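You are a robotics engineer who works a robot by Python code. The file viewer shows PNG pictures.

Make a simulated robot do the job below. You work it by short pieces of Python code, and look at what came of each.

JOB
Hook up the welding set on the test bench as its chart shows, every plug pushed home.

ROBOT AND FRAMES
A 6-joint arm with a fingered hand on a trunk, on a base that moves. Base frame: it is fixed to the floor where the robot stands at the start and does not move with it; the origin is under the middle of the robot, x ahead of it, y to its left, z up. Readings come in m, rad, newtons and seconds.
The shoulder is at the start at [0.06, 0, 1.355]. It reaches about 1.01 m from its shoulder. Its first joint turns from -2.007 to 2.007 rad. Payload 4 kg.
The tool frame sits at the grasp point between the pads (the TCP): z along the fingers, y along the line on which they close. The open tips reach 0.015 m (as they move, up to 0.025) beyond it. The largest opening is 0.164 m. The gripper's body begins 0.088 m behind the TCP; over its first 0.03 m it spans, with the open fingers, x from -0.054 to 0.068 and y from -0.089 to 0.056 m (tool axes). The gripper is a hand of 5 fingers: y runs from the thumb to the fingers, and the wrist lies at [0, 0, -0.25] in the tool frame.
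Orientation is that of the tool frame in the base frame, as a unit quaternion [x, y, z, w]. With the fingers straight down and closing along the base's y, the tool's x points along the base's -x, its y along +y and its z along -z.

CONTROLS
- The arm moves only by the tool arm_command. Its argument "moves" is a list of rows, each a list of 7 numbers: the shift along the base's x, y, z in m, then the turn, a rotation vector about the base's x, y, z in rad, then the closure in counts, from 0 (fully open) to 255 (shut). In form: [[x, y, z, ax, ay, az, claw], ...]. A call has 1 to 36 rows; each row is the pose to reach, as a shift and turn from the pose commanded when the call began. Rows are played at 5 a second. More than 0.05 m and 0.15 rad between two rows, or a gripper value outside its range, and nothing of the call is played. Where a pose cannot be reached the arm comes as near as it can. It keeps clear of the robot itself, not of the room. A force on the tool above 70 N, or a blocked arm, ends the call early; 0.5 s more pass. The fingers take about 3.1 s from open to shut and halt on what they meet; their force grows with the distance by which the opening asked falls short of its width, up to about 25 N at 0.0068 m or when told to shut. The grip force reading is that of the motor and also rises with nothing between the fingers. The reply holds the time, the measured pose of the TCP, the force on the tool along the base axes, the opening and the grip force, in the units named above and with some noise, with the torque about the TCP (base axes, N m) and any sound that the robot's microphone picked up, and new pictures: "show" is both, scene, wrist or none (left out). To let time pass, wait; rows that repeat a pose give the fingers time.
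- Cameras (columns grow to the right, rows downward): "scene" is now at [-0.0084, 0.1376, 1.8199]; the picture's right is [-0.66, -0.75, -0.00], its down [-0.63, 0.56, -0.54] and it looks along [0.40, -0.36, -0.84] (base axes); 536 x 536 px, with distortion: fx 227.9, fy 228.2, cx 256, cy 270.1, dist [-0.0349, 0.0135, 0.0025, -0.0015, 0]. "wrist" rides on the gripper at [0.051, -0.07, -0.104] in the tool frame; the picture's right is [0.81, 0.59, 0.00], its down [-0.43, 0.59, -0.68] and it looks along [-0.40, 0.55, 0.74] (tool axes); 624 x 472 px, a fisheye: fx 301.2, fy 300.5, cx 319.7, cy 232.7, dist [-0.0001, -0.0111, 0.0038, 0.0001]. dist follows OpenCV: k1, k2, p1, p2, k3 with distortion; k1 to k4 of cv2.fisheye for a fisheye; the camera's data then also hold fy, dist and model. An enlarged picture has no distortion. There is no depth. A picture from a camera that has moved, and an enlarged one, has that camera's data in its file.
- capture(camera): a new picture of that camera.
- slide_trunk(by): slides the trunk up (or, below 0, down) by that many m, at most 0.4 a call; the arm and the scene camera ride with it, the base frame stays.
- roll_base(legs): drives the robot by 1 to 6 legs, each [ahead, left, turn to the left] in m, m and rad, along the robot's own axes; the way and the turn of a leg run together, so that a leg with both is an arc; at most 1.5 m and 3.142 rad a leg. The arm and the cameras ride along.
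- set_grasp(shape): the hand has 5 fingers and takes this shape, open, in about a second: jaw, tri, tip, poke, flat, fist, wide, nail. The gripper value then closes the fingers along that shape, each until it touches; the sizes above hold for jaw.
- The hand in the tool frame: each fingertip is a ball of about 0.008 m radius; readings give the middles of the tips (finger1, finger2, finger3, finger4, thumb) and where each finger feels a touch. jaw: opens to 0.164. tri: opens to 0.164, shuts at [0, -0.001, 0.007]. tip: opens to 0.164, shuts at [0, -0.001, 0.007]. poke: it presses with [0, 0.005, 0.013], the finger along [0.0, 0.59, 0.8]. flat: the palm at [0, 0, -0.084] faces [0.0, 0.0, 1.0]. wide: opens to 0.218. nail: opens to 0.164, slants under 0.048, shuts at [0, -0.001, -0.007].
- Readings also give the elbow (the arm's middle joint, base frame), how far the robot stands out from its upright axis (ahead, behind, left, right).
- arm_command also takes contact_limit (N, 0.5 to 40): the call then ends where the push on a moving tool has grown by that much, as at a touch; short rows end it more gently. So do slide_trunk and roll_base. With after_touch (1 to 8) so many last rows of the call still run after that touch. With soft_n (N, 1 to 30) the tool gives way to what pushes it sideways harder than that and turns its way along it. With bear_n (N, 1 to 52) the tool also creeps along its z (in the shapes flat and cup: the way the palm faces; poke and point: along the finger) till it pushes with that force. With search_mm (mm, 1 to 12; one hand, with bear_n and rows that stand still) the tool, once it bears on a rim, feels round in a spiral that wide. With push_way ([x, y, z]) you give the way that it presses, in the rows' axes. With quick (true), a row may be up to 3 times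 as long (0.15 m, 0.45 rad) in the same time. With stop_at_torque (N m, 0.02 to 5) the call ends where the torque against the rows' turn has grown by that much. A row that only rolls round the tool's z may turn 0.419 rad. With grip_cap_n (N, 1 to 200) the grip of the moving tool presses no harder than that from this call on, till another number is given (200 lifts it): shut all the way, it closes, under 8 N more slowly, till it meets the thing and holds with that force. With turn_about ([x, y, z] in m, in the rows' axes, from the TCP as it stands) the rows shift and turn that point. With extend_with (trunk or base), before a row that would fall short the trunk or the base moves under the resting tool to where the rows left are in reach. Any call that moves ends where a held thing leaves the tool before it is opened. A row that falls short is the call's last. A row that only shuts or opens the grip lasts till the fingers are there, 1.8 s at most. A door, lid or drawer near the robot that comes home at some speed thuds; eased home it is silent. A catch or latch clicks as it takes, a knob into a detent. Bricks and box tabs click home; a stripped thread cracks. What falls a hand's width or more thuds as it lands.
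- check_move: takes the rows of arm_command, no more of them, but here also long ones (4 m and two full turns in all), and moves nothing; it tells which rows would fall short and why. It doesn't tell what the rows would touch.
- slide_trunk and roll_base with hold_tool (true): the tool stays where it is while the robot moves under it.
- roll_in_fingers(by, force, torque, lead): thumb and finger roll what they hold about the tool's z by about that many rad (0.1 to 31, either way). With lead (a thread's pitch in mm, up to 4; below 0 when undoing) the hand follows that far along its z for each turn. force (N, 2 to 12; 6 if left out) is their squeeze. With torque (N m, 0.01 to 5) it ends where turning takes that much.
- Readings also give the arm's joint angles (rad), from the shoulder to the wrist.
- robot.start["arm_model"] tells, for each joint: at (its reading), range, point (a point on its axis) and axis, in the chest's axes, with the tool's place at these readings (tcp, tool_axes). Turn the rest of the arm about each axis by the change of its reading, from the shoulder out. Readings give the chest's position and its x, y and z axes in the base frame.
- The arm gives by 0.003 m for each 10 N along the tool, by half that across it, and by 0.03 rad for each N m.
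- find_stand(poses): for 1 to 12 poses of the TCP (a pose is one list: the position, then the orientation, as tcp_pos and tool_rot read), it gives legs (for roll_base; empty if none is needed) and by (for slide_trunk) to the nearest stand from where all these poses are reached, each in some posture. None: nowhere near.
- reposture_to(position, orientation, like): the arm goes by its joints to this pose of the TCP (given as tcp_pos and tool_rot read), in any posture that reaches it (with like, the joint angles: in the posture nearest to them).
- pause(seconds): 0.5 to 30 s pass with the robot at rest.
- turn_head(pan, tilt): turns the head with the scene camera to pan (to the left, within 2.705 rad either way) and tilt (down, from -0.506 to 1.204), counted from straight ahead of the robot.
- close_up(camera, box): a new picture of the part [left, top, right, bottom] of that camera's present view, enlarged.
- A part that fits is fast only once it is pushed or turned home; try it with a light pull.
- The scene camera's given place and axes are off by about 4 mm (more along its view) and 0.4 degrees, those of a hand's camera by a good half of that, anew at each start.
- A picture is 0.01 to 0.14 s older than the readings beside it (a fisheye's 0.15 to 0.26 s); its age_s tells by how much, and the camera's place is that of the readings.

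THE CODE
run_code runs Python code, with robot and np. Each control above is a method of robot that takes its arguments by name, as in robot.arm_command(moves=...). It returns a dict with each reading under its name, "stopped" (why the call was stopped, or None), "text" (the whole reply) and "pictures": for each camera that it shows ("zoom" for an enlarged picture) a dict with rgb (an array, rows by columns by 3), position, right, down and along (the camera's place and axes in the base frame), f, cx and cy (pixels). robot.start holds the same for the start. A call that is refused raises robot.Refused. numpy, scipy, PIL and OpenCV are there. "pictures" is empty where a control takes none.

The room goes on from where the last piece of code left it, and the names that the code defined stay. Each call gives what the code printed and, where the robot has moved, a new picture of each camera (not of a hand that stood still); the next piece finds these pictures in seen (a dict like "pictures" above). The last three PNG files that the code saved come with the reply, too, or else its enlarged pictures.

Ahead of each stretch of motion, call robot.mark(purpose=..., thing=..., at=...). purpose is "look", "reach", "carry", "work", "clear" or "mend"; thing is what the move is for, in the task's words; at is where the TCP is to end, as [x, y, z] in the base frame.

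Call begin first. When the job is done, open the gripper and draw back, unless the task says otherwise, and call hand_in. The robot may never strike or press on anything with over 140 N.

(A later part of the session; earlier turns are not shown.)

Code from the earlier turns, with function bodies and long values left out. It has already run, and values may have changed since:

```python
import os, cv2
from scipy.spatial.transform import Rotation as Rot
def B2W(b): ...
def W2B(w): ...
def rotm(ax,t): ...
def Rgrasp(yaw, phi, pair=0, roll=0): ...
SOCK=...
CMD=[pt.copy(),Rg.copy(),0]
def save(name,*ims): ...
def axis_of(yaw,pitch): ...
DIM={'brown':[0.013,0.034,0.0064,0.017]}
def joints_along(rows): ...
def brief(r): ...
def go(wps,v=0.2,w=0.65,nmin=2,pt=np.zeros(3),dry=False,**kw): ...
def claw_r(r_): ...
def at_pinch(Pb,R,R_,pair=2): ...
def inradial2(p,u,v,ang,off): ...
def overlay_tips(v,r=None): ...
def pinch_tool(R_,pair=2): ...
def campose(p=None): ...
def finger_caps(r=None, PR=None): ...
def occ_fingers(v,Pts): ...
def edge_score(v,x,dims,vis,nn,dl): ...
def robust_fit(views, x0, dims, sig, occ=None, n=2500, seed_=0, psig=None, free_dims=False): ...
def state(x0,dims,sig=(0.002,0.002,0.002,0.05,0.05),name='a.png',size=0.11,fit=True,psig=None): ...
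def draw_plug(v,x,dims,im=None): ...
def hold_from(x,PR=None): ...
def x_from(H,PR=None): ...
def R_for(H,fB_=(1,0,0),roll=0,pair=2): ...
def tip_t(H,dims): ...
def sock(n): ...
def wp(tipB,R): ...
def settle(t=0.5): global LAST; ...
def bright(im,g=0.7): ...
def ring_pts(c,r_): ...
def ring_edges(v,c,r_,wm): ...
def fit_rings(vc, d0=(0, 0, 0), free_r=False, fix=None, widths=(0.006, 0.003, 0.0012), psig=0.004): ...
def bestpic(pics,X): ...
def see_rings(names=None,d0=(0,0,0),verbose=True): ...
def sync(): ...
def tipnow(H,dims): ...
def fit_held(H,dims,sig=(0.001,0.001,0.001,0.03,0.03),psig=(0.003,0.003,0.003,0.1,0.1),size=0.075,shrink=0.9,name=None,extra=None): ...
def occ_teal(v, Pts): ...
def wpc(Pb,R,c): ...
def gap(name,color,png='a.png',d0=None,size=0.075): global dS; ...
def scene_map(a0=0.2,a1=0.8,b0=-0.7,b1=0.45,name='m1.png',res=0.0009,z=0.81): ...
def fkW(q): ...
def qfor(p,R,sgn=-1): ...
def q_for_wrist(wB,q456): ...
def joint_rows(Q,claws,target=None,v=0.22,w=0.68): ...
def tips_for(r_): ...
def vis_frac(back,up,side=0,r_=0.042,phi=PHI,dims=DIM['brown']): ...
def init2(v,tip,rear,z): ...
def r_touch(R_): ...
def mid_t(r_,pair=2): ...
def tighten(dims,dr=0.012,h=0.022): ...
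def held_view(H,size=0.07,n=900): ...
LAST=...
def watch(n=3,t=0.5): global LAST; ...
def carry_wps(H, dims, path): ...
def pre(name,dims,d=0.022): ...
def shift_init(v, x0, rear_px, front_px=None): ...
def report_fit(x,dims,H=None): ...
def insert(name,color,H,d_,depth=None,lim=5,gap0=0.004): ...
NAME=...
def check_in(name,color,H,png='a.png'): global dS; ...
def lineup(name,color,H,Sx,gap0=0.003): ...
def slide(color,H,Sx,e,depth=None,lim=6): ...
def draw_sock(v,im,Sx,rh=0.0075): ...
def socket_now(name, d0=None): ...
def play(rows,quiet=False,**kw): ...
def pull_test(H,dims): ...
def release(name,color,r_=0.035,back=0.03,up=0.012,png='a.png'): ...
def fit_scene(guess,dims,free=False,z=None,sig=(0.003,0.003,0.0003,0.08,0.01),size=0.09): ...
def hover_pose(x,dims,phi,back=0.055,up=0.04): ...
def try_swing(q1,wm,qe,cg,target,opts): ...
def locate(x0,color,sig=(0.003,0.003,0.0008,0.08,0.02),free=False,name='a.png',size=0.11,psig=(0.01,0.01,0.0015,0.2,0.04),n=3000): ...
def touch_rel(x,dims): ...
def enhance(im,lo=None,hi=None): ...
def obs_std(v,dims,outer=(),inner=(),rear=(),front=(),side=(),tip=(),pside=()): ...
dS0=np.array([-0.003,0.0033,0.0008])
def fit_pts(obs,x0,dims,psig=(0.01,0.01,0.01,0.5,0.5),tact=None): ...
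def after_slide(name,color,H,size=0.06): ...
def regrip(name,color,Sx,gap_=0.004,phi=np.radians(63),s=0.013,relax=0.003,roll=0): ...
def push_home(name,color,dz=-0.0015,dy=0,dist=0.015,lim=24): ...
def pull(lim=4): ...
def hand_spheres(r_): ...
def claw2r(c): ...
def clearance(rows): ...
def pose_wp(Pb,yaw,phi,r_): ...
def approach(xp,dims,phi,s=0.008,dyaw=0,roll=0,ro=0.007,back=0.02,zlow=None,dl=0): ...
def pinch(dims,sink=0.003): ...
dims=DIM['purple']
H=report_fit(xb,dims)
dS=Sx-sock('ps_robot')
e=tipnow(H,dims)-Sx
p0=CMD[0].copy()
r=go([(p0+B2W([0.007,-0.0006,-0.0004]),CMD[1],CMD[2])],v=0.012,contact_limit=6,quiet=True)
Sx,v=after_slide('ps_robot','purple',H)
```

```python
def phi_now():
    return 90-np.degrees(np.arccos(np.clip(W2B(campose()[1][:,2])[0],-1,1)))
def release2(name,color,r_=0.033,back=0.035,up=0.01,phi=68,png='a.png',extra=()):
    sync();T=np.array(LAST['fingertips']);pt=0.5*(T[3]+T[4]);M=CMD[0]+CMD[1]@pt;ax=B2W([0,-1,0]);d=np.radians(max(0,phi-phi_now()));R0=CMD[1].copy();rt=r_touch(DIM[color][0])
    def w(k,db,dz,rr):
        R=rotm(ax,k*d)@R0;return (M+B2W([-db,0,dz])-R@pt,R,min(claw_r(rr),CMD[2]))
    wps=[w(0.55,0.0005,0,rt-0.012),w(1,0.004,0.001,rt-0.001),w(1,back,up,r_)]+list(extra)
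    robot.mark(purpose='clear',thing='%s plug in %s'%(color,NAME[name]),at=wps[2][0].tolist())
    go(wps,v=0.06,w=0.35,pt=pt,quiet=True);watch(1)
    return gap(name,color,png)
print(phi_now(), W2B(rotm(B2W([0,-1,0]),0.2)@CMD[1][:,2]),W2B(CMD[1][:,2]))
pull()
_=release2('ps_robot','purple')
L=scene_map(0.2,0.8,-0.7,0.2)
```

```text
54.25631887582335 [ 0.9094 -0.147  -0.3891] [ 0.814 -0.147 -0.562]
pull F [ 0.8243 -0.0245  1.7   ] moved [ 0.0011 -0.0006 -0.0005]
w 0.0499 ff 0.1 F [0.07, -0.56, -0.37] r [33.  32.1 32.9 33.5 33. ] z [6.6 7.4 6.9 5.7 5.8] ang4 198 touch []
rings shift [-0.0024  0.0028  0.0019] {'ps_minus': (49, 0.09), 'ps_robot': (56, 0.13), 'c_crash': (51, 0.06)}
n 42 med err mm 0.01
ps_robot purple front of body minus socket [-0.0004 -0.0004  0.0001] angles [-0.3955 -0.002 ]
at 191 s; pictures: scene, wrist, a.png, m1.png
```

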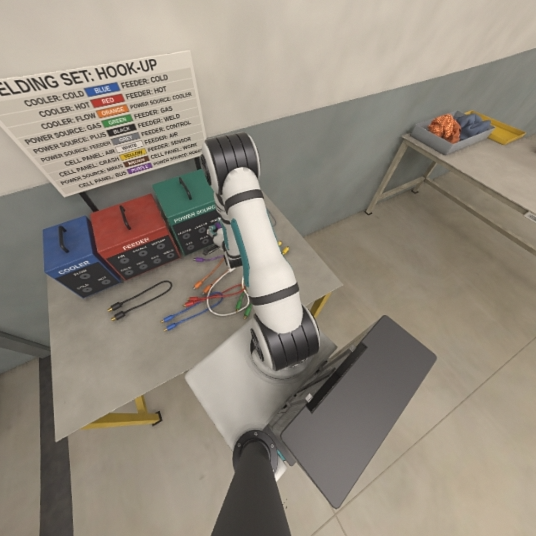

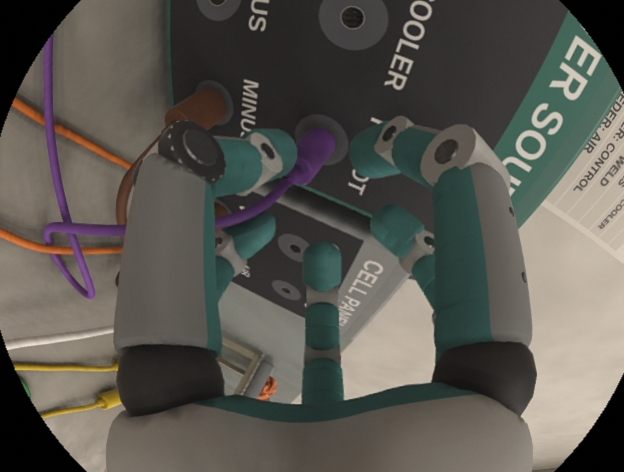

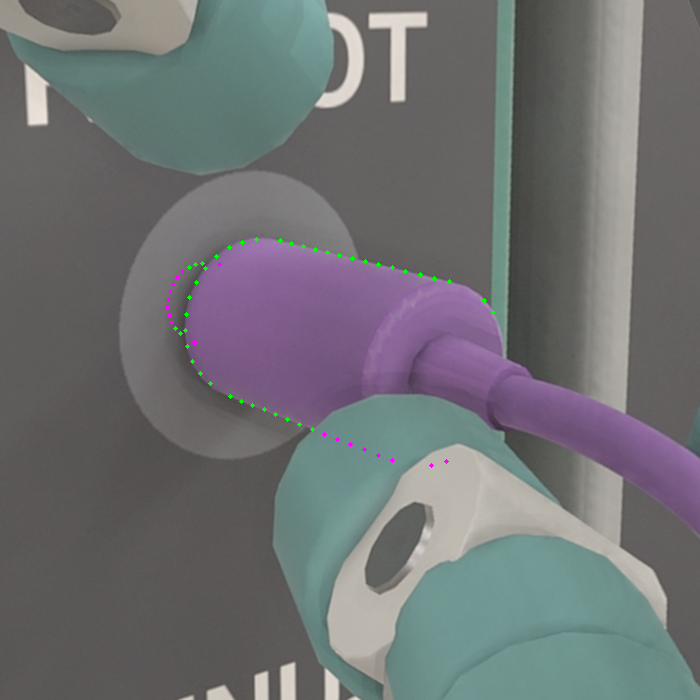

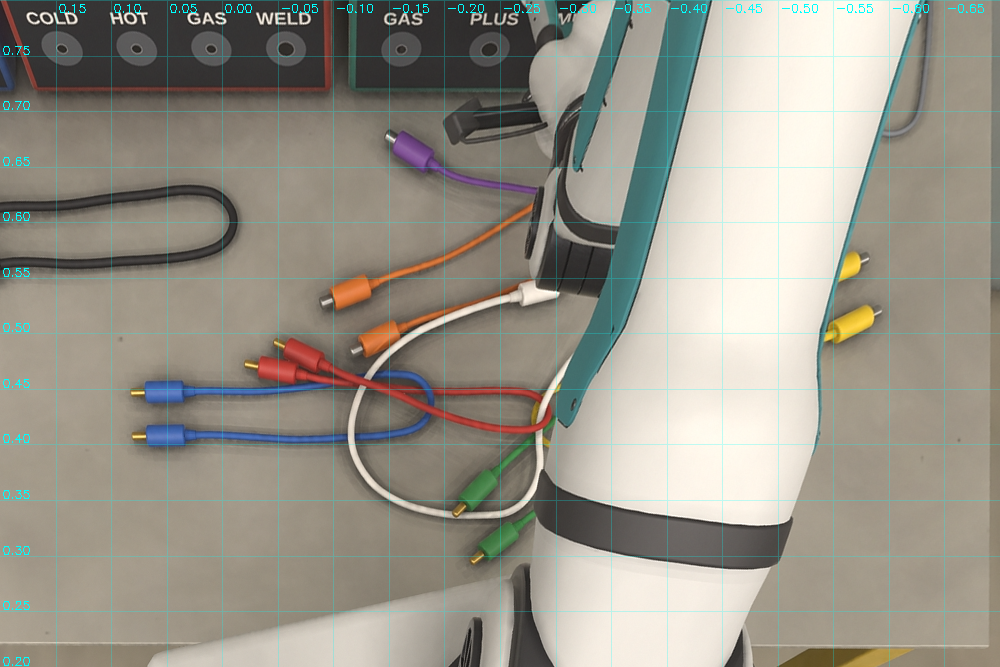

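```python
xs,dm,im=fit_scene((0.664,-0.17,50),dims);print(xs,np.degrees(xs[3]));save('a.png',im)
xs[:3]+=[-0.002,0.003,0]
def grasp_clear(xp,dims,phi,dyaw=0,s=0.008,ro=0.007):
    rt=r_touch(dims[0]);R=Rgrasp(xp[3]+dyaw,phi,2);M=xp[:3]+s*W2B(axis_of(xp[3],0));M[2]=0.809
    p=B2W(M)-R@mid_t(rt+ro);row=np.r_[p-CMD[0],Rot.from_matrix(R@CMD[1].T).as_rotvec(),claw_r(rt+ro)]
    q=qfor(p,R,-1);return clearance([row])[0],q
for ph in (50,53,56):
  for dy in (0,-8):print(ph,dy,grasp_clear(xs,dims,np.radians(ph),np.radians(dy)))
```

```text
n 66 med err mm 0.09
[ 0.655  -0.1862  0.8093  1.0026 -0.0045] 57.443969931463776
50 0 (array([-0.0033, -0.0082]), array([ 0.4275,  1.111 ,  1.7004, -1.5059, -0.8042,  1.0622]))
50 -8 (array([-0.0033, -0.0026]), array([ 0.4059,  1.0862,  1.7773, -1.2927, -0.7656,  0.9786]))
53 0 (array([-0.004 , -0.0063]), array([ 0.4454,  1.1321,  1.6948, -1.4807, -0.859 ,  1.0227]))
53 -8 (array([-0.004 , -0.0003]), array([ 0.4234,  1.1069,  1.7757, -1.2691, -0.8251,  0.9381]))
56 0 (array([-0.0048, -0.0044]), array([ 0.4626,  1.1552,  1.6863, -1.4607, -0.9143,  0.9888]))
56 -8 (array([-0.0048,  0.0011]), array([ 0.4402,  1.1297,  1.7712, -1.2513, -0.8848,  0.9036]))
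at 191 s; pictures: a.png
```

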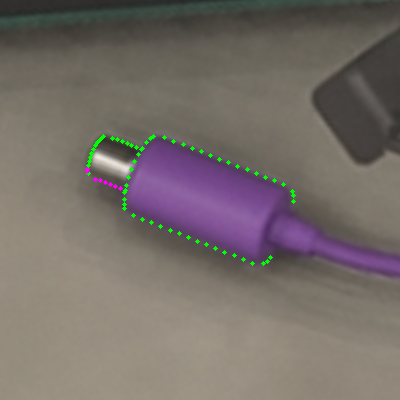

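```python
for ph,dy,ro in [(54,-12,0.005),(54,-15,0.005)]:print(ph,dy,grasp_clear(xs,dims,np.radians(ph),np.radians(dy),s=0.007,ro=ro))
xh=xs.copy();xh[3]-=np.radians(12)
hp=hover_pose(xh,dims,np.radians(54),back=0.045,up=0.04)
sync()
wps=[(CMD[0]+B2W([-0.025,0.004,0.02]),CMD[1],CMD[2]),pose_wp((0.605,-0.245,0.93),20,60,0.034),hp]
rows=go(wps,v=0.16,w=0.6,dry=True);print(clearance(rows).min(0))
robot.mark(purpose='reach',thing='second purple plug',at=B2W(xs[:3]).tolist())
go(wps,v=0.16,w=0.6,quiet=True);watch(1)
xp,v=locate(xs,'purple')
```

```text
54 -12 (array([-0.0046,  0.004 ]), array([ 0.4182,  1.1064,  1.8121, -1.1534, -0.8378,  0.8799]))
54 -15 (array([-0.0046,  0.0051]), array([ 0.4055,  1.0993,  1.8383, -1.069 , -0.8339,  0.8488]))
rows 11 maxerr 9.94274303697396e-06 margins [1.4414 1.0444 0.2265 1.6214 0.262  2.1209] min|q6| 0.8582490260508077 end [ 0.5071  0.9734  1.9518 -1.241  -0.8582  0.881 ]
[0.0362 0.0329]
w 0.0553 ff 0.1 F [-0.28, 0.1, -0.05] r [35.8 35.4 36.4 35.9 35.4] z [6.  7.8 7.2 7.6 6.4] ang4 198 touch []
n 50 med err mm 0.03
purple [ 0.6547 -0.1839  0.8086] [58.5402  1.4064] [0.0095 0.034  0.005  0.0115]
at 194 s; pictures: scene, wrist, a.png
```

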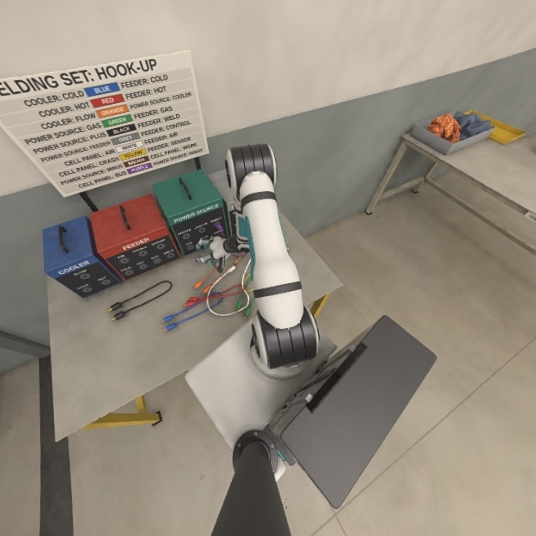

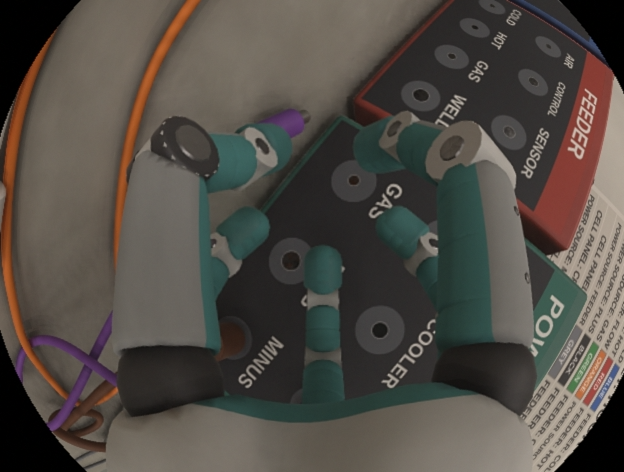

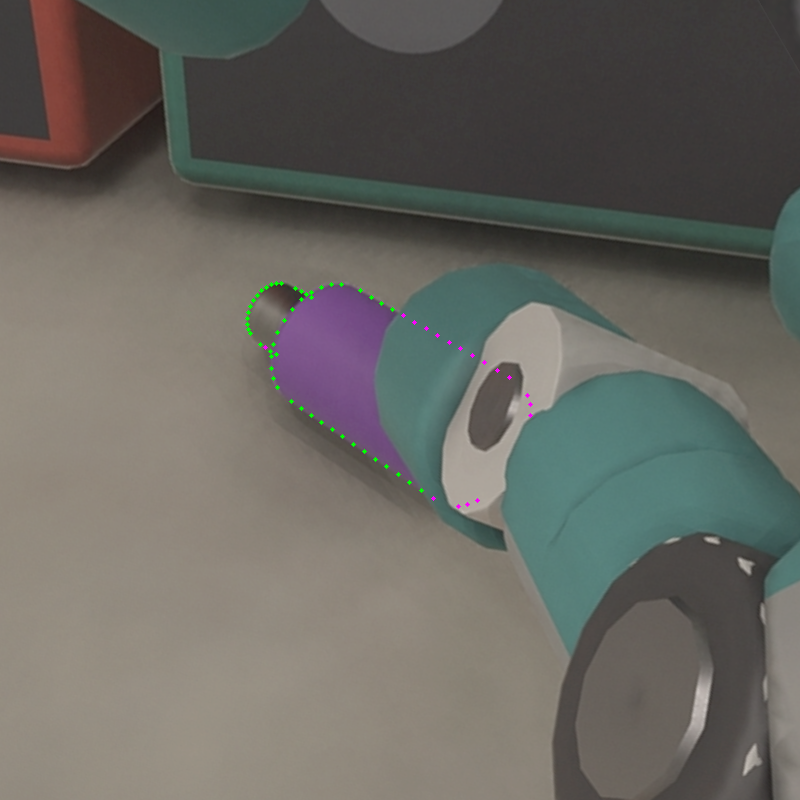

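```python
xp[4]=0;xp[2]=0.8095
M=approach(xp,dims,np.radians(53),s=0.0075,dyaw=np.radians(-12),ro=0.006,back=0.016)
pinch(dims)
x2,v=state(xp,dims,sig=(0.002,0.002,0.001,0.08,0.04),size=0.09);touch_rel(x2,dims)
```

```text
tips (s,l,z) [[8.2, -17.9, 811.3], [12.1, 14.3, 808.4]] r [24.  24.2 23.8 24.9 27.9] F [0.8, -0.4, 2.3] touch [None, None, None, array([ 0.6685, -0.2071,  0.7996]), array([ 0.6521, -0.1683,  0.8049])]
w 0.0382 ff 6.3 F [-1.32, 0.16, 3.53] r [17.6 17.7 16.9 21.7 23.4] z [1.9 3.4 3.4 4.1 5.4] ang4 187 touch [0, 0, 0, 1, 1]
tipsB [array([ 0.6744, -0.1846,  0.8129]), array([ 0.6519, -0.1647,  0.8091])] tips [[0.0165, -0.006, 0.0019], [0.0114, 0.0135, 0.0034], [-0.0095, 0.014, 0.0034], [-0.0215, -0.0027, 0.0041], [0.0006, -0.0234, 0.0054]]
touchB [None, None, None, array([ 0.6687, -0.1817,  0.8121]), array([ 0.654 , -0.1679,  0.8074])]
n 16 med err mm 0.02
plug [ 0.6561 -0.187   0.8104] [58.521  -1.5202]
tips (s,l,u) [[28.0, 15.3, 20.3], [33.1, -1.8, 29.7], [22.7, -17.1, 19.9], [11.6, -14.4, 2.8], [16.9, 15.2, -0.8]]
touch (s,l,u) [None, None, None, [11.1, -8.0, 2.0], [15.3, 11.8, -2.6]]
at 199 s; pictures: scene, wrist, a.png
```

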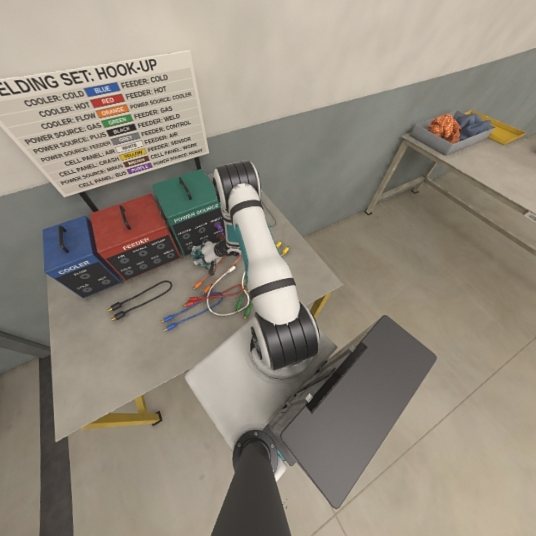

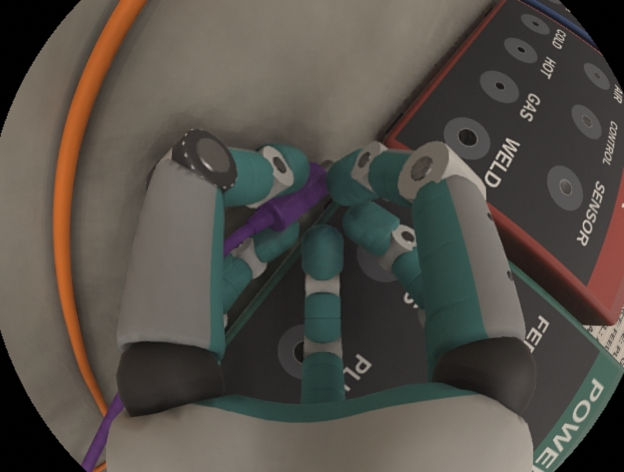

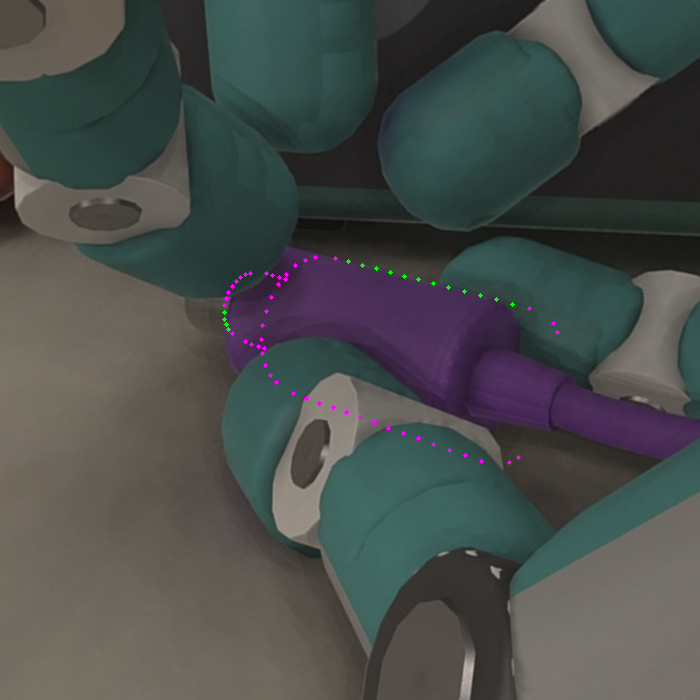

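```python
x2=shift_init(v,x2,(480,368),(275,310));print(x2,np.degrees(x2[3:]));touch_rel(x2,dims);H=hold_from(x2)
def firm(d=(0,0,0),h=0.018):
    d=np.array(d,float);sync();c=claw_r(0.016)
    play([np.r_[B2W(k*d+[0,0,k*h]),0,0,0,c] for k in(0.12,0.33,0.55)],grip_cap_n=9,quiet=True)
    c=claw_r(0.012)
    play([np.r_[B2W(k*d+[0,0,k*h]),0,0,0,c] for k in(0.12,0.28,0.45)],grip_cap_n=18,quiet=True)
robot.mark(purpose='carry',thing='purple plug to CELL PANEL BUS socket',at=B2W(pre('c_bus',dims,0.018)).tolist())
firm((-0.008,0,0),0.022);watch(1)
v,x0=held_view(H,size=0.07,n=800);save('a.png',draw_plug(v,x0,dims,enhance(v['rgb'])));print(SOCK['c_bus'],SOCK['c_crash'])
```

```text
[ 0.6571 -0.1819  0.8124  1.0387 -0.036 ] [59.5115 -2.0615]
tips (s,l,u) [[23.2, 13.2, 18.3], [28.0, -4.1, 27.8], [17.4, -19.2, 17.9], [6.5, -16.3, 0.7], [12.3, 13.2, -2.8]]
touch (s,l,u) [None, None, None, [6.1, -9.9, -0.1], [10.7, 9.8, -4.6]]
w 0.0337 ff 8.0 F [-0.24, 0.08, -0.44] r [13.3 13.2 12.3 19.9 22.8] z [0.5 1.3 1.2 2.6 5.7] ang4 182 touch [0, 0, 0, 1, 1]
(-0.49768339386710597, 0.935) (-0.4193968134738811, 0.935)
at 202 s; pictures: scene, wrist, a.png
```

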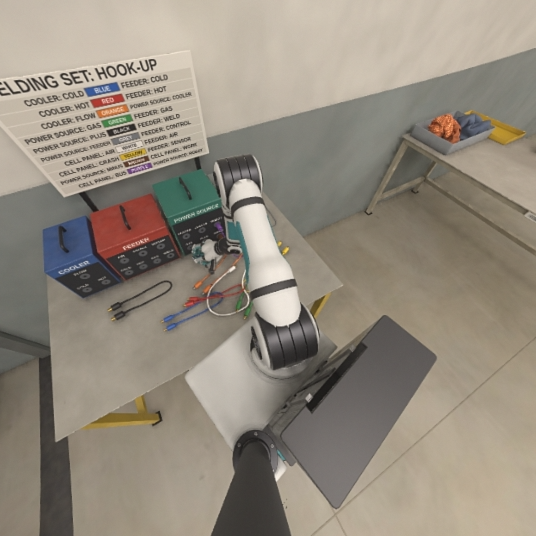

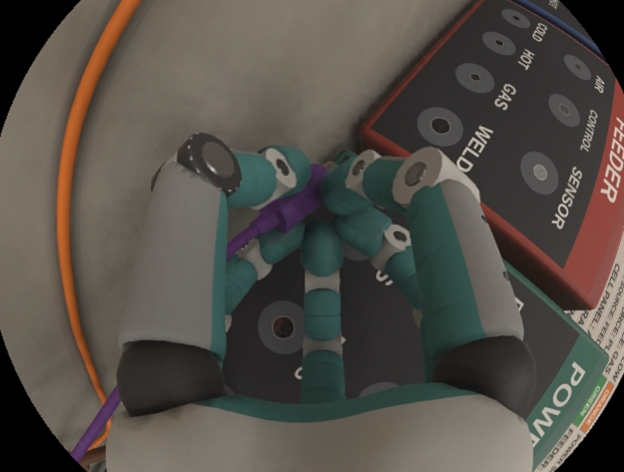

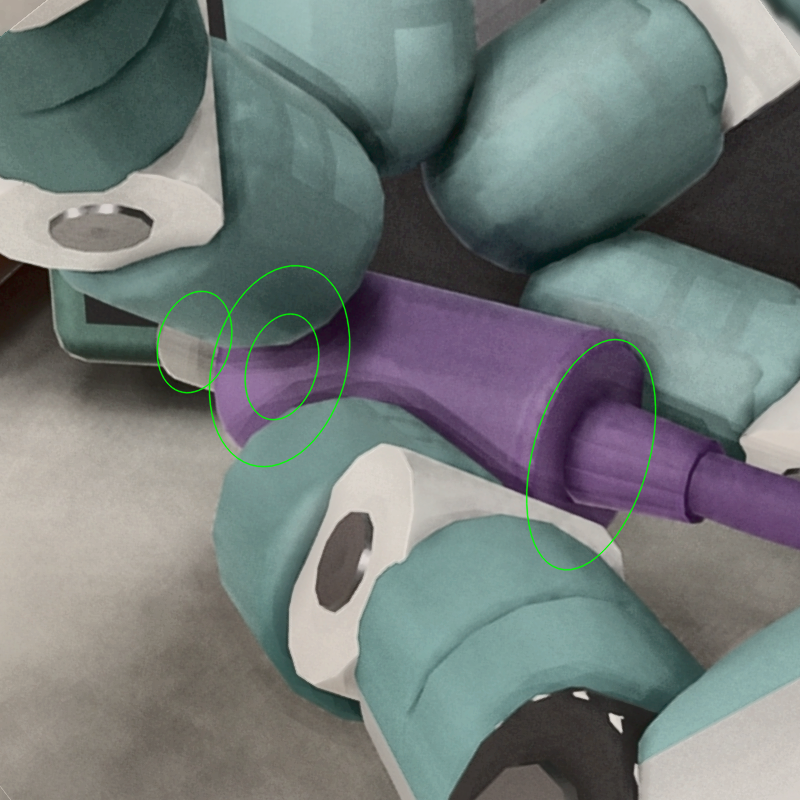

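```python
wps=carry_wps(H,dims,[((0.585,-0.195,0.87),48,0),((0.535,-0.30,0.92),22,0),((0.575,-0.46,0.938),3,0),(pre('c_bus',dims,0.018),0,0)])
rows=go(wps,v=0.16,w=0.55,pt=H[0],dry=True);print(clearance(rows).min(0))
go(wps,v=0.16,w=0.55,pt=H[0],quiet=True);watch(1)
v,x0=held_view(H,size=0.06,n=1000);save('a.png',enhance(v['rgb']));save('b.png',draw_plug(v,x0,dims,enhance(v['rgb'])))
```

```text
rows 16 maxerr 5.3221734876337455e-06 margins [1.1578 1.0084 0.1349 1.7228 0.4347 2.1314] min|q6| 0.6295317162775694 end [ 0.7427  0.8029  1.9872 -0.4292 -0.6295  0.8204]
[0.0251 0.0221]
w 0.0241 ff 8.2 F [0.02, 0.33, -0.42] r [10.2 11.2 10.8 19.7 20.8] z [3.2 1.7 0.4 4.6 7.3] ang4 176 touch [0, 0, 0, 1, 1]
at 207 s; pictures: scene, wrist, a.png, b.png
```

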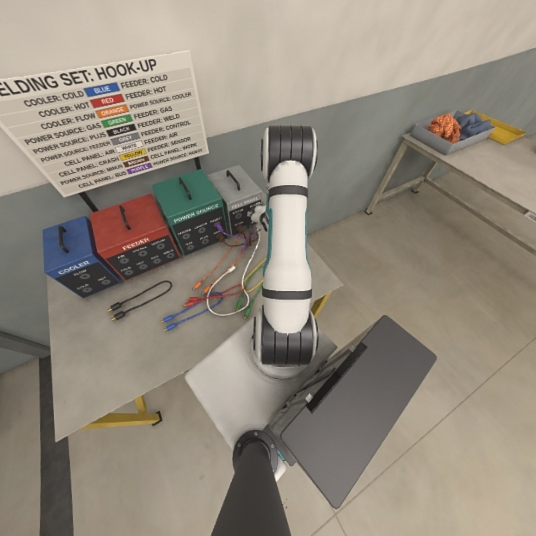

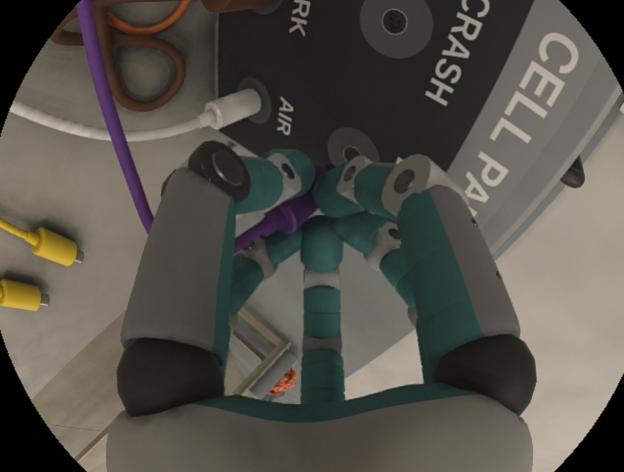

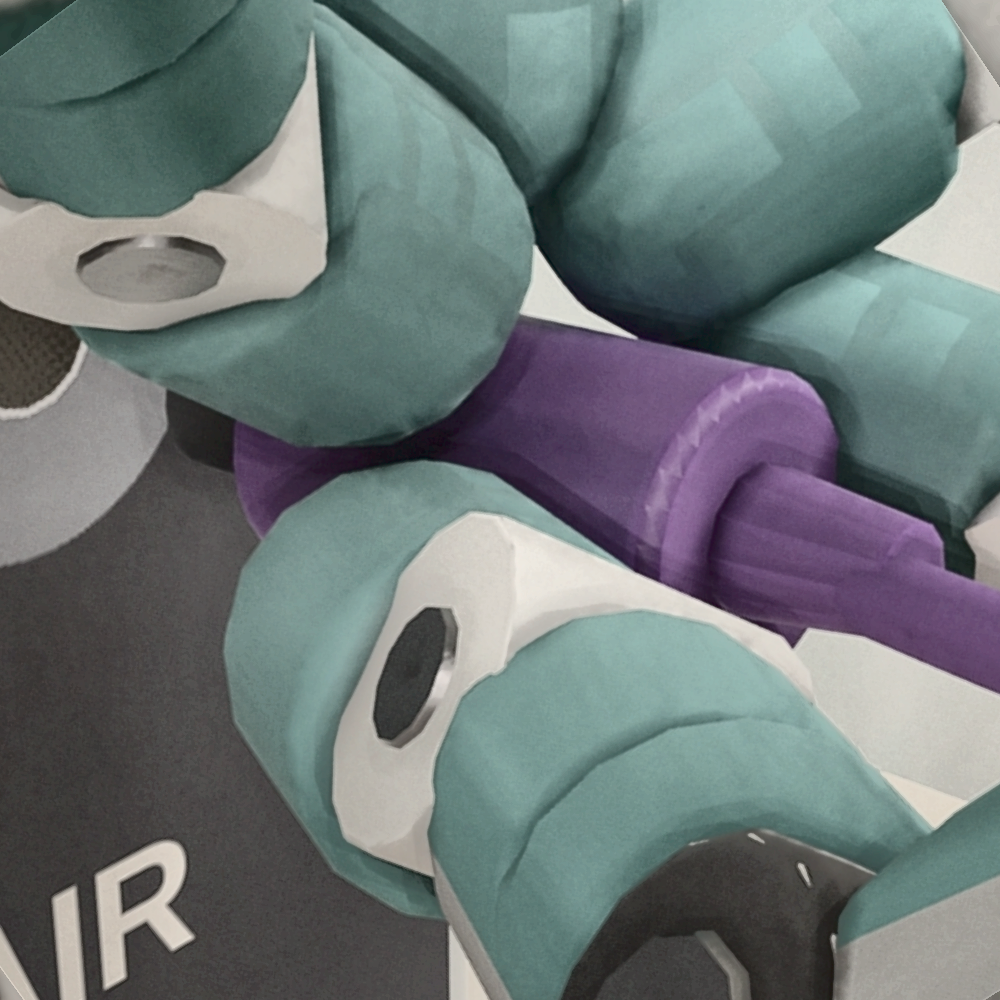

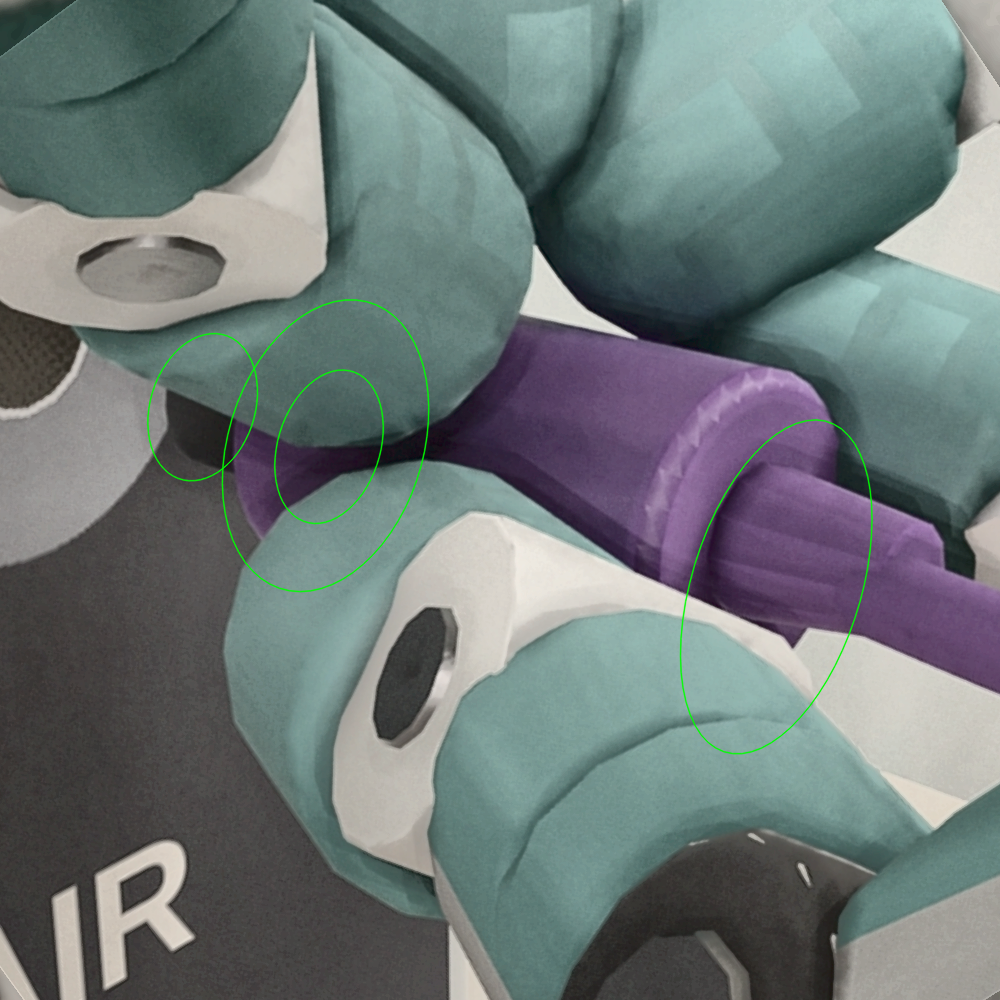

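```python
obs=obs_std(v,dims,outer=[(645,520),(655,470),(680,425),(715,388),(750,368)],inner=[(662,560),(668,515),(688,465),(720,420),(760,393)],rear=[(795,372),(820,398),(835,435),(837,470),(805,628),(795,645)],front=[(236,425),(233,460),(242,505),(260,537)],side=[(525,317),(580,328),(635,338)],pside=[(195,459),(230,472)],tip=[(167,400),(170,430),(180,450)])
xi=shift_init(v,x0,(745,530),(335,425))
xa=fit_pts(obs,xi,dims);report_fit(xa,dims)
xb=fit_pts(obs,xi,dims,tact=(-0.0014,0.0007));H=report_fit(xb,dims);touch_rel(xb,dims)
for x_ in (xa,xb):print('tip',x_[:3]+(dims[1]+dims[3])*W2B(axis_of(*x_[3:])))
Sx=socket_now('c_bus',dS0);print(Sx,Sx-sock('c_bus'))
save('a.png',draw_sock(v,draw_plug(v,xb,dims,enhance(v['rgb'])),Sx,0.0058))
```

```text
rms 0.94 sd [0.0004 0.0006 0.0003 0.0069 0.0037]
plug [ 0.6541 -0.4963  0.9369] [-2.0863 -3.0313] tips s [16.5 18.1 10.3  6.1 10.5] radial [17.8 23.1 18.7 15.4 14.2] phi_eff 56
rms 0.96 sd [0.0004 0.0005 0.0002 0.0062 0.0037]
plug [ 0.6539 -0.496   0.937 ] [-2.2273 -3.0403] tips s [16.7 18.3 10.5  6.3 10.7] radial [17.6 23.  18.7 15.6 14. ] phi_eff 56
tips (s,l,u) [[16.7, 9.7, 14.7], [18.3, -1.2, 23.0], [10.5, -10.1, 15.7], [6.3, -15.3, 2.8], [10.7, 13.6, -3.4]]
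touch (s,l,u) [None, None, None, [7.2, -10.2, 3.5], [10.5, 8.3, -1.6]]
tip [ 0.6995 -0.4979  0.9345]
tip [ 0.6993 -0.4978  0.9346]
rings shift [-0.0027  0.0047  0.0019] {'c_air': (58, 0.23), 'c_crash': (72, 0.18), 'c_bus': (46, 0.09)}
own ring [-0.0034  0.0051  0.0022] [(46, 0.05)]
[ 0.7136 -0.4925  0.9372] [-0.0034  0.0051  0.0022]
at 207 s; pictures: a.png
```

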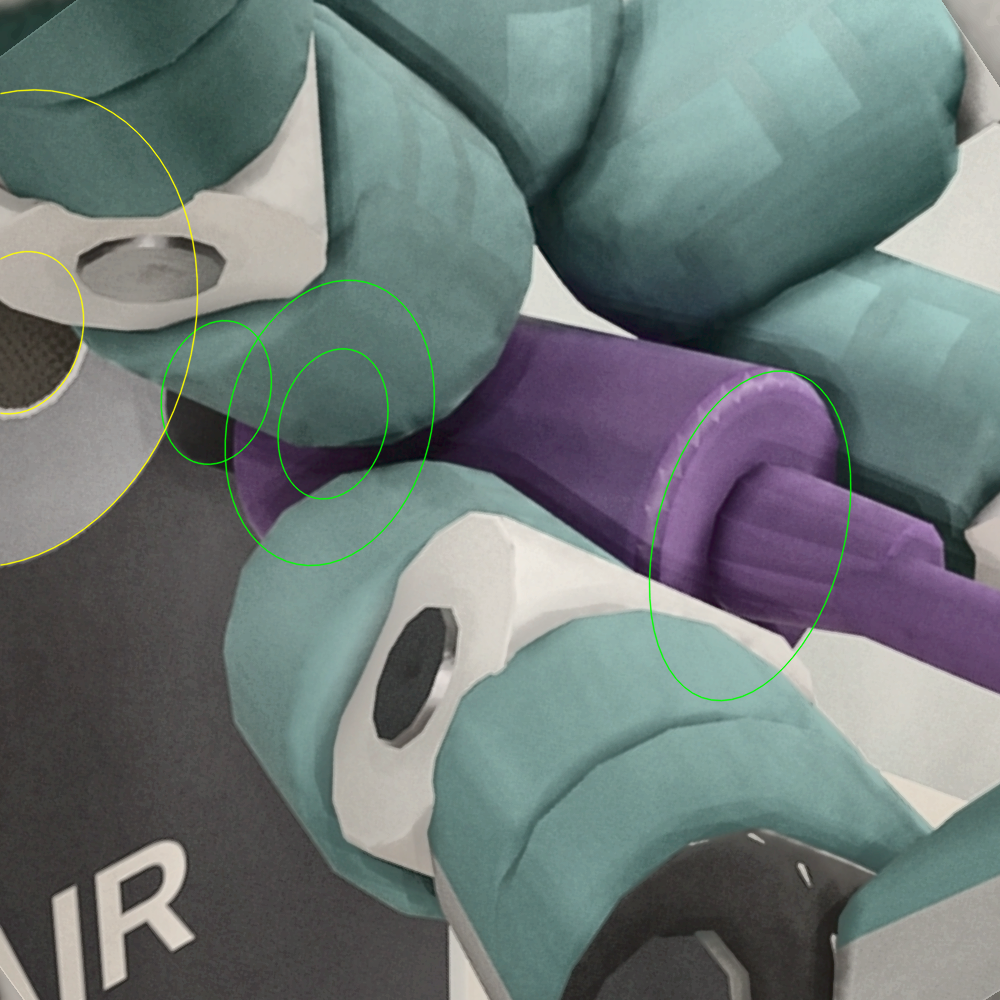

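```python
def line_slide(name,color,H,Sx,bias=(0,-0.0004,0),lim=4,depth=None):
    global dS
    dims=DIM[color];dS=Sx-sock(name)
    e=lineup(name,color,H,Sx+np.array(bias))
    Sx=socket_now(name);e=tipnow(H,dims)-Sx-np.array(bias);print('e',e)
    slide(color,H,Sx,e,depth=dims[3]-0.003 if depth is None else depth,lim=lim)
    return after_slide(name,color,H)
Sx,v=line_slide('c_bus','purple',H,Sx)
```

```text
w 0.0241 ff 7.9 F [0.15, 0.57, -0.07] r [10.2 11.2 10.8 19.7 20. ] z [3.2 1.7 0.4 4.6 6.6] ang4 176 touch [0, 0, 0, 1, 1]
tip-S by pose [-0.004  -0.0008 -0.0012]
rings shift [-0.0023  0.0044  0.001 ] {'c_air': (59, 0.19), 'c_crash': (72, 0.15), 'c_bus': (31, 0.03)}
own ring [-0.0024  0.0045  0.0011] [(29, 0.04)]
e [-0.005  -0.0001 -0.0001]
STOPPED stopped in row 6: the force on the tool changed by as much as was asked; the commanded pose now lies on the row's line, as far along as the tool got
tip-S [ 0.0028 -0.0007 -0.0001] F [-0.0396  1.1173  0.4   ]
w 0.0252 ff 16.4 F [-0.02, 0.63, -0.2] r [ 6.9 10.1  8.1 17.8 17.2] z [-2.1  1.8  0.1  3.7  3.8] ang4 170 touch [0, 0, 0, 1, 1]
rings shift [-0.0036  0.0027  0.0016] {'c_air': (58, 0.22), 'c_crash': (72, 0.15), 'c_bus': (27, 0.05)}
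own ring [-0.0037  0.0029  0.0017] [(27, 0.04)]
tip-S if unmoved in hand [ 0.0027 -0.0016  0.0007]
at 211 s; pictures: scene, wrist, a.png
```

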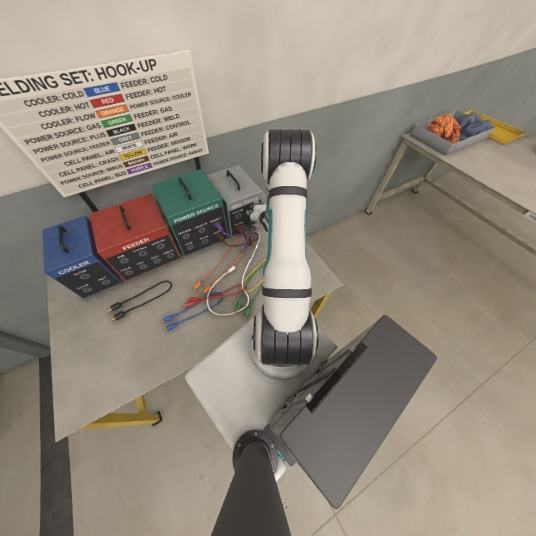

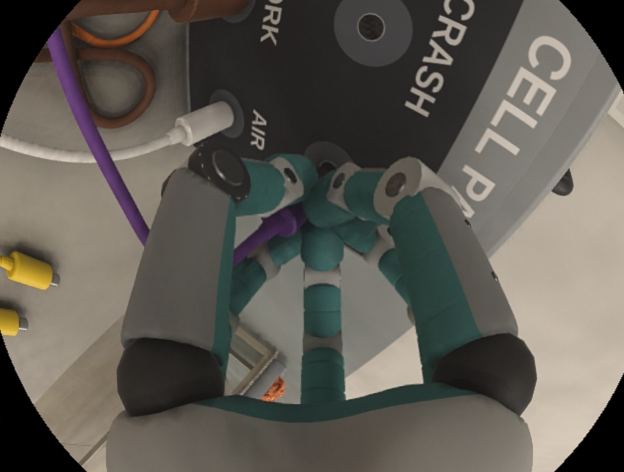

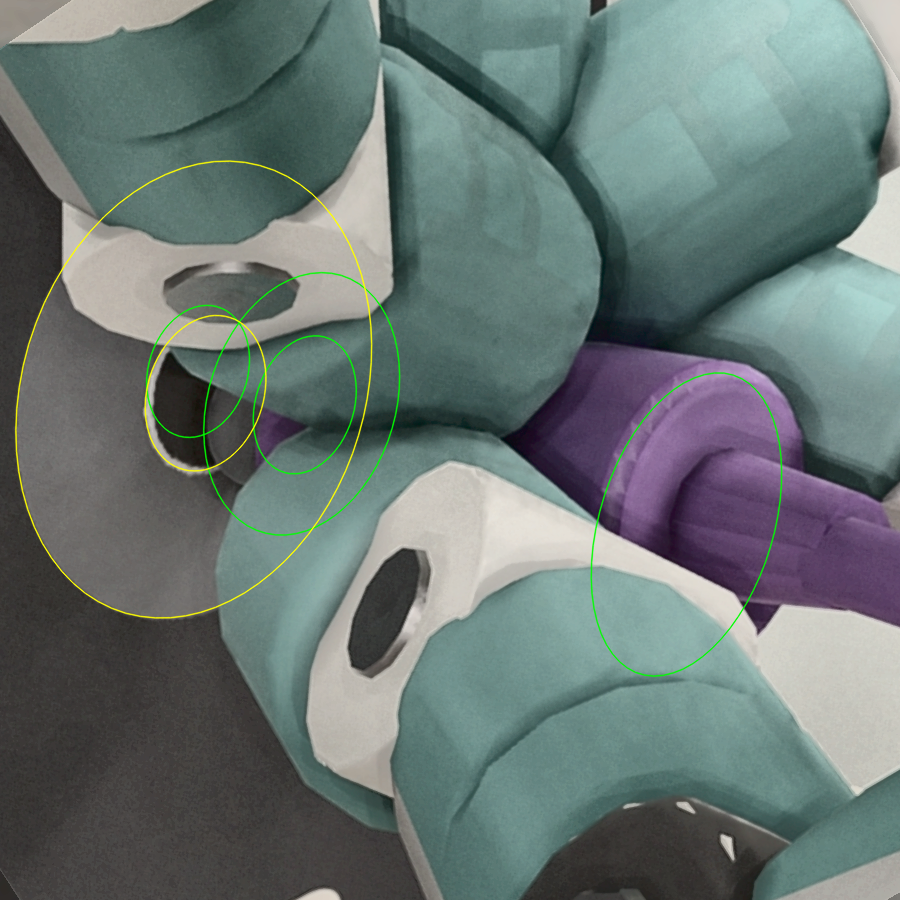

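```python
v,x0=held_view(H,size=0.06,n=1000);save('a.png',enhance(v['rgb']))
crop=cv2.resize(enhance(v['rgb'])[360:600,120:420],None,fx=3.3,fy=3.3,interpolation=cv2.INTER_CUBIC);save('c.png',crop)
print(LAST['fingertips'],LAST['touch'])
```

```text
[[0.0047, -0.005, -0.0021], [0.0075, 0.0068, 0.0018], [-0.0054, 0.0061, 0.0001], [-0.0175, 0.0031, 0.0037], [-0.0002, -0.0172, 0.0038]] [None, None, None, [-0.0137, 0.0008, 0.0051], [-0.004, -0.015, 0.0049]]
at 211 s; pictures: a.png, c.png
```

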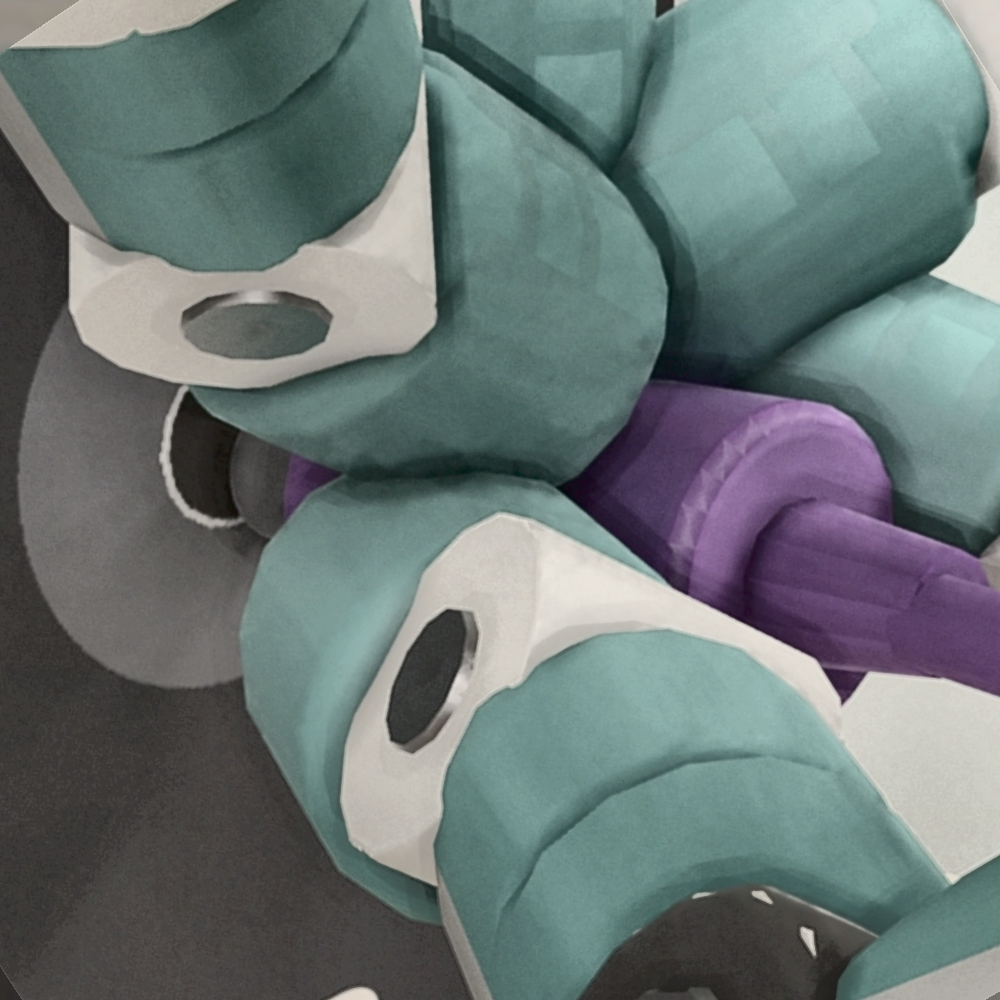

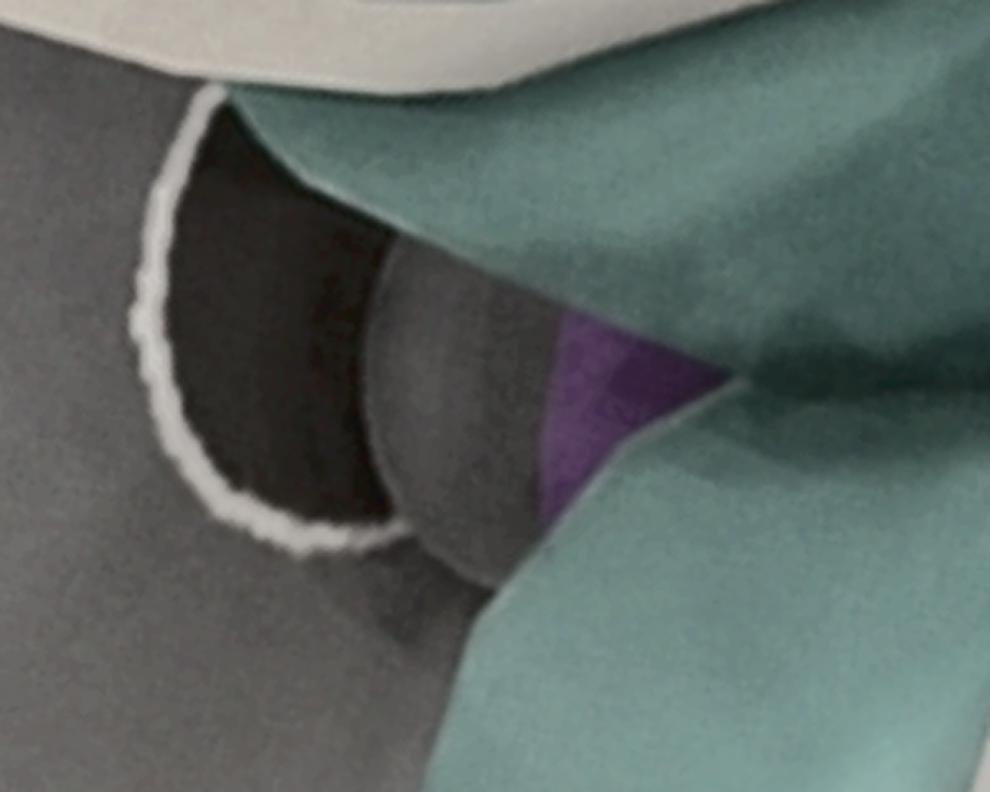

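```python
cc=lambda L_:[(120+a/3.3,360+b/3.3) for a,b in L_]
obs=obs_std(v,dims,outer=[(672,540),(685,500),(710,458),(745,420),(778,402)],inner=[(692,585),(700,535),(722,485),(757,445),(795,423)],rear=[(833,405),(866,433),(886,472),(892,512),(864,678),(848,700)],front=cc([(562,315),(546,400),(540,500)]),side=[(650,380),(710,386),(760,395)],tip=cc([(398,235),(372,295),(363,380),(375,470),(420,542),(480,582)]))
xi=shift_init(v,x0,(790,570),(395,500))
xa=fit_pts(obs,xi,dims);report_fit(xa,dims);touch_rel(xa,dims)
xb=fit_pts(obs,xi,dims,tact=(-0.0010,0.0007));Hn=report_fit(xb,dims);touch_rel(xb,dims)
for x_ in (xa,xb):print('tip-S',x_[:3]+(dims[1]+dims[3])*W2B(axis_of(*x_[3:]))-Sx)
save('a.png',draw_sock(v,draw_plug(v,xb,dims,enhance(v['rgb'])),Sx,0.0058))
```

```text
rms 0.85 sd [0.0005 0.0006 0.0002 0.0067 0.0038]
plug [ 0.6688 -0.4969  0.9382] [-3.8745 -6.586 ] tips s [ 9.3 17.1 10.9  9.1  9.5] radial [17.5 23.4 17.4 14.8 12.7] phi_eff 64
tips (s,l,u) [[9.3, 9.0, 15.0], [17.1, 3.1, 23.2], [10.9, -6.0, 16.3], [9.1, -13.6, 5.9], [9.5, 12.7, 1.1]]
touch (s,l,u) [None, None, None, [11.0, -9.3, 5.8], [9.8, 8.3, 0.0]]
rms 0.84 sd [0.0004 0.0005 0.0002 0.0058 0.0037]
plug [ 0.6688 -0.4969  0.9382] [-3.8554 -6.5843] tips s [ 9.3 17.  10.8  9.   9.5] radial [17.5 23.4 17.4 14.8 12.7] phi_eff 64
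tips (s,l,u) [[9.3, 9.0, 15.0], [17.0, 3.2, 23.2], [10.8, -6.0, 16.3], [9.0, -13.5, 5.9], [9.5, 12.7, 1.1]]
touch (s,l,u) [None, None, None, [11.0, -9.3, 5.8], [9.8, 8.3, 0.0]]
tip-S [ 0.0006 -0.0051 -0.0037]
tip-S [ 0.0007 -0.0052 -0.0037]
at 211 s; pictures: a.png
```

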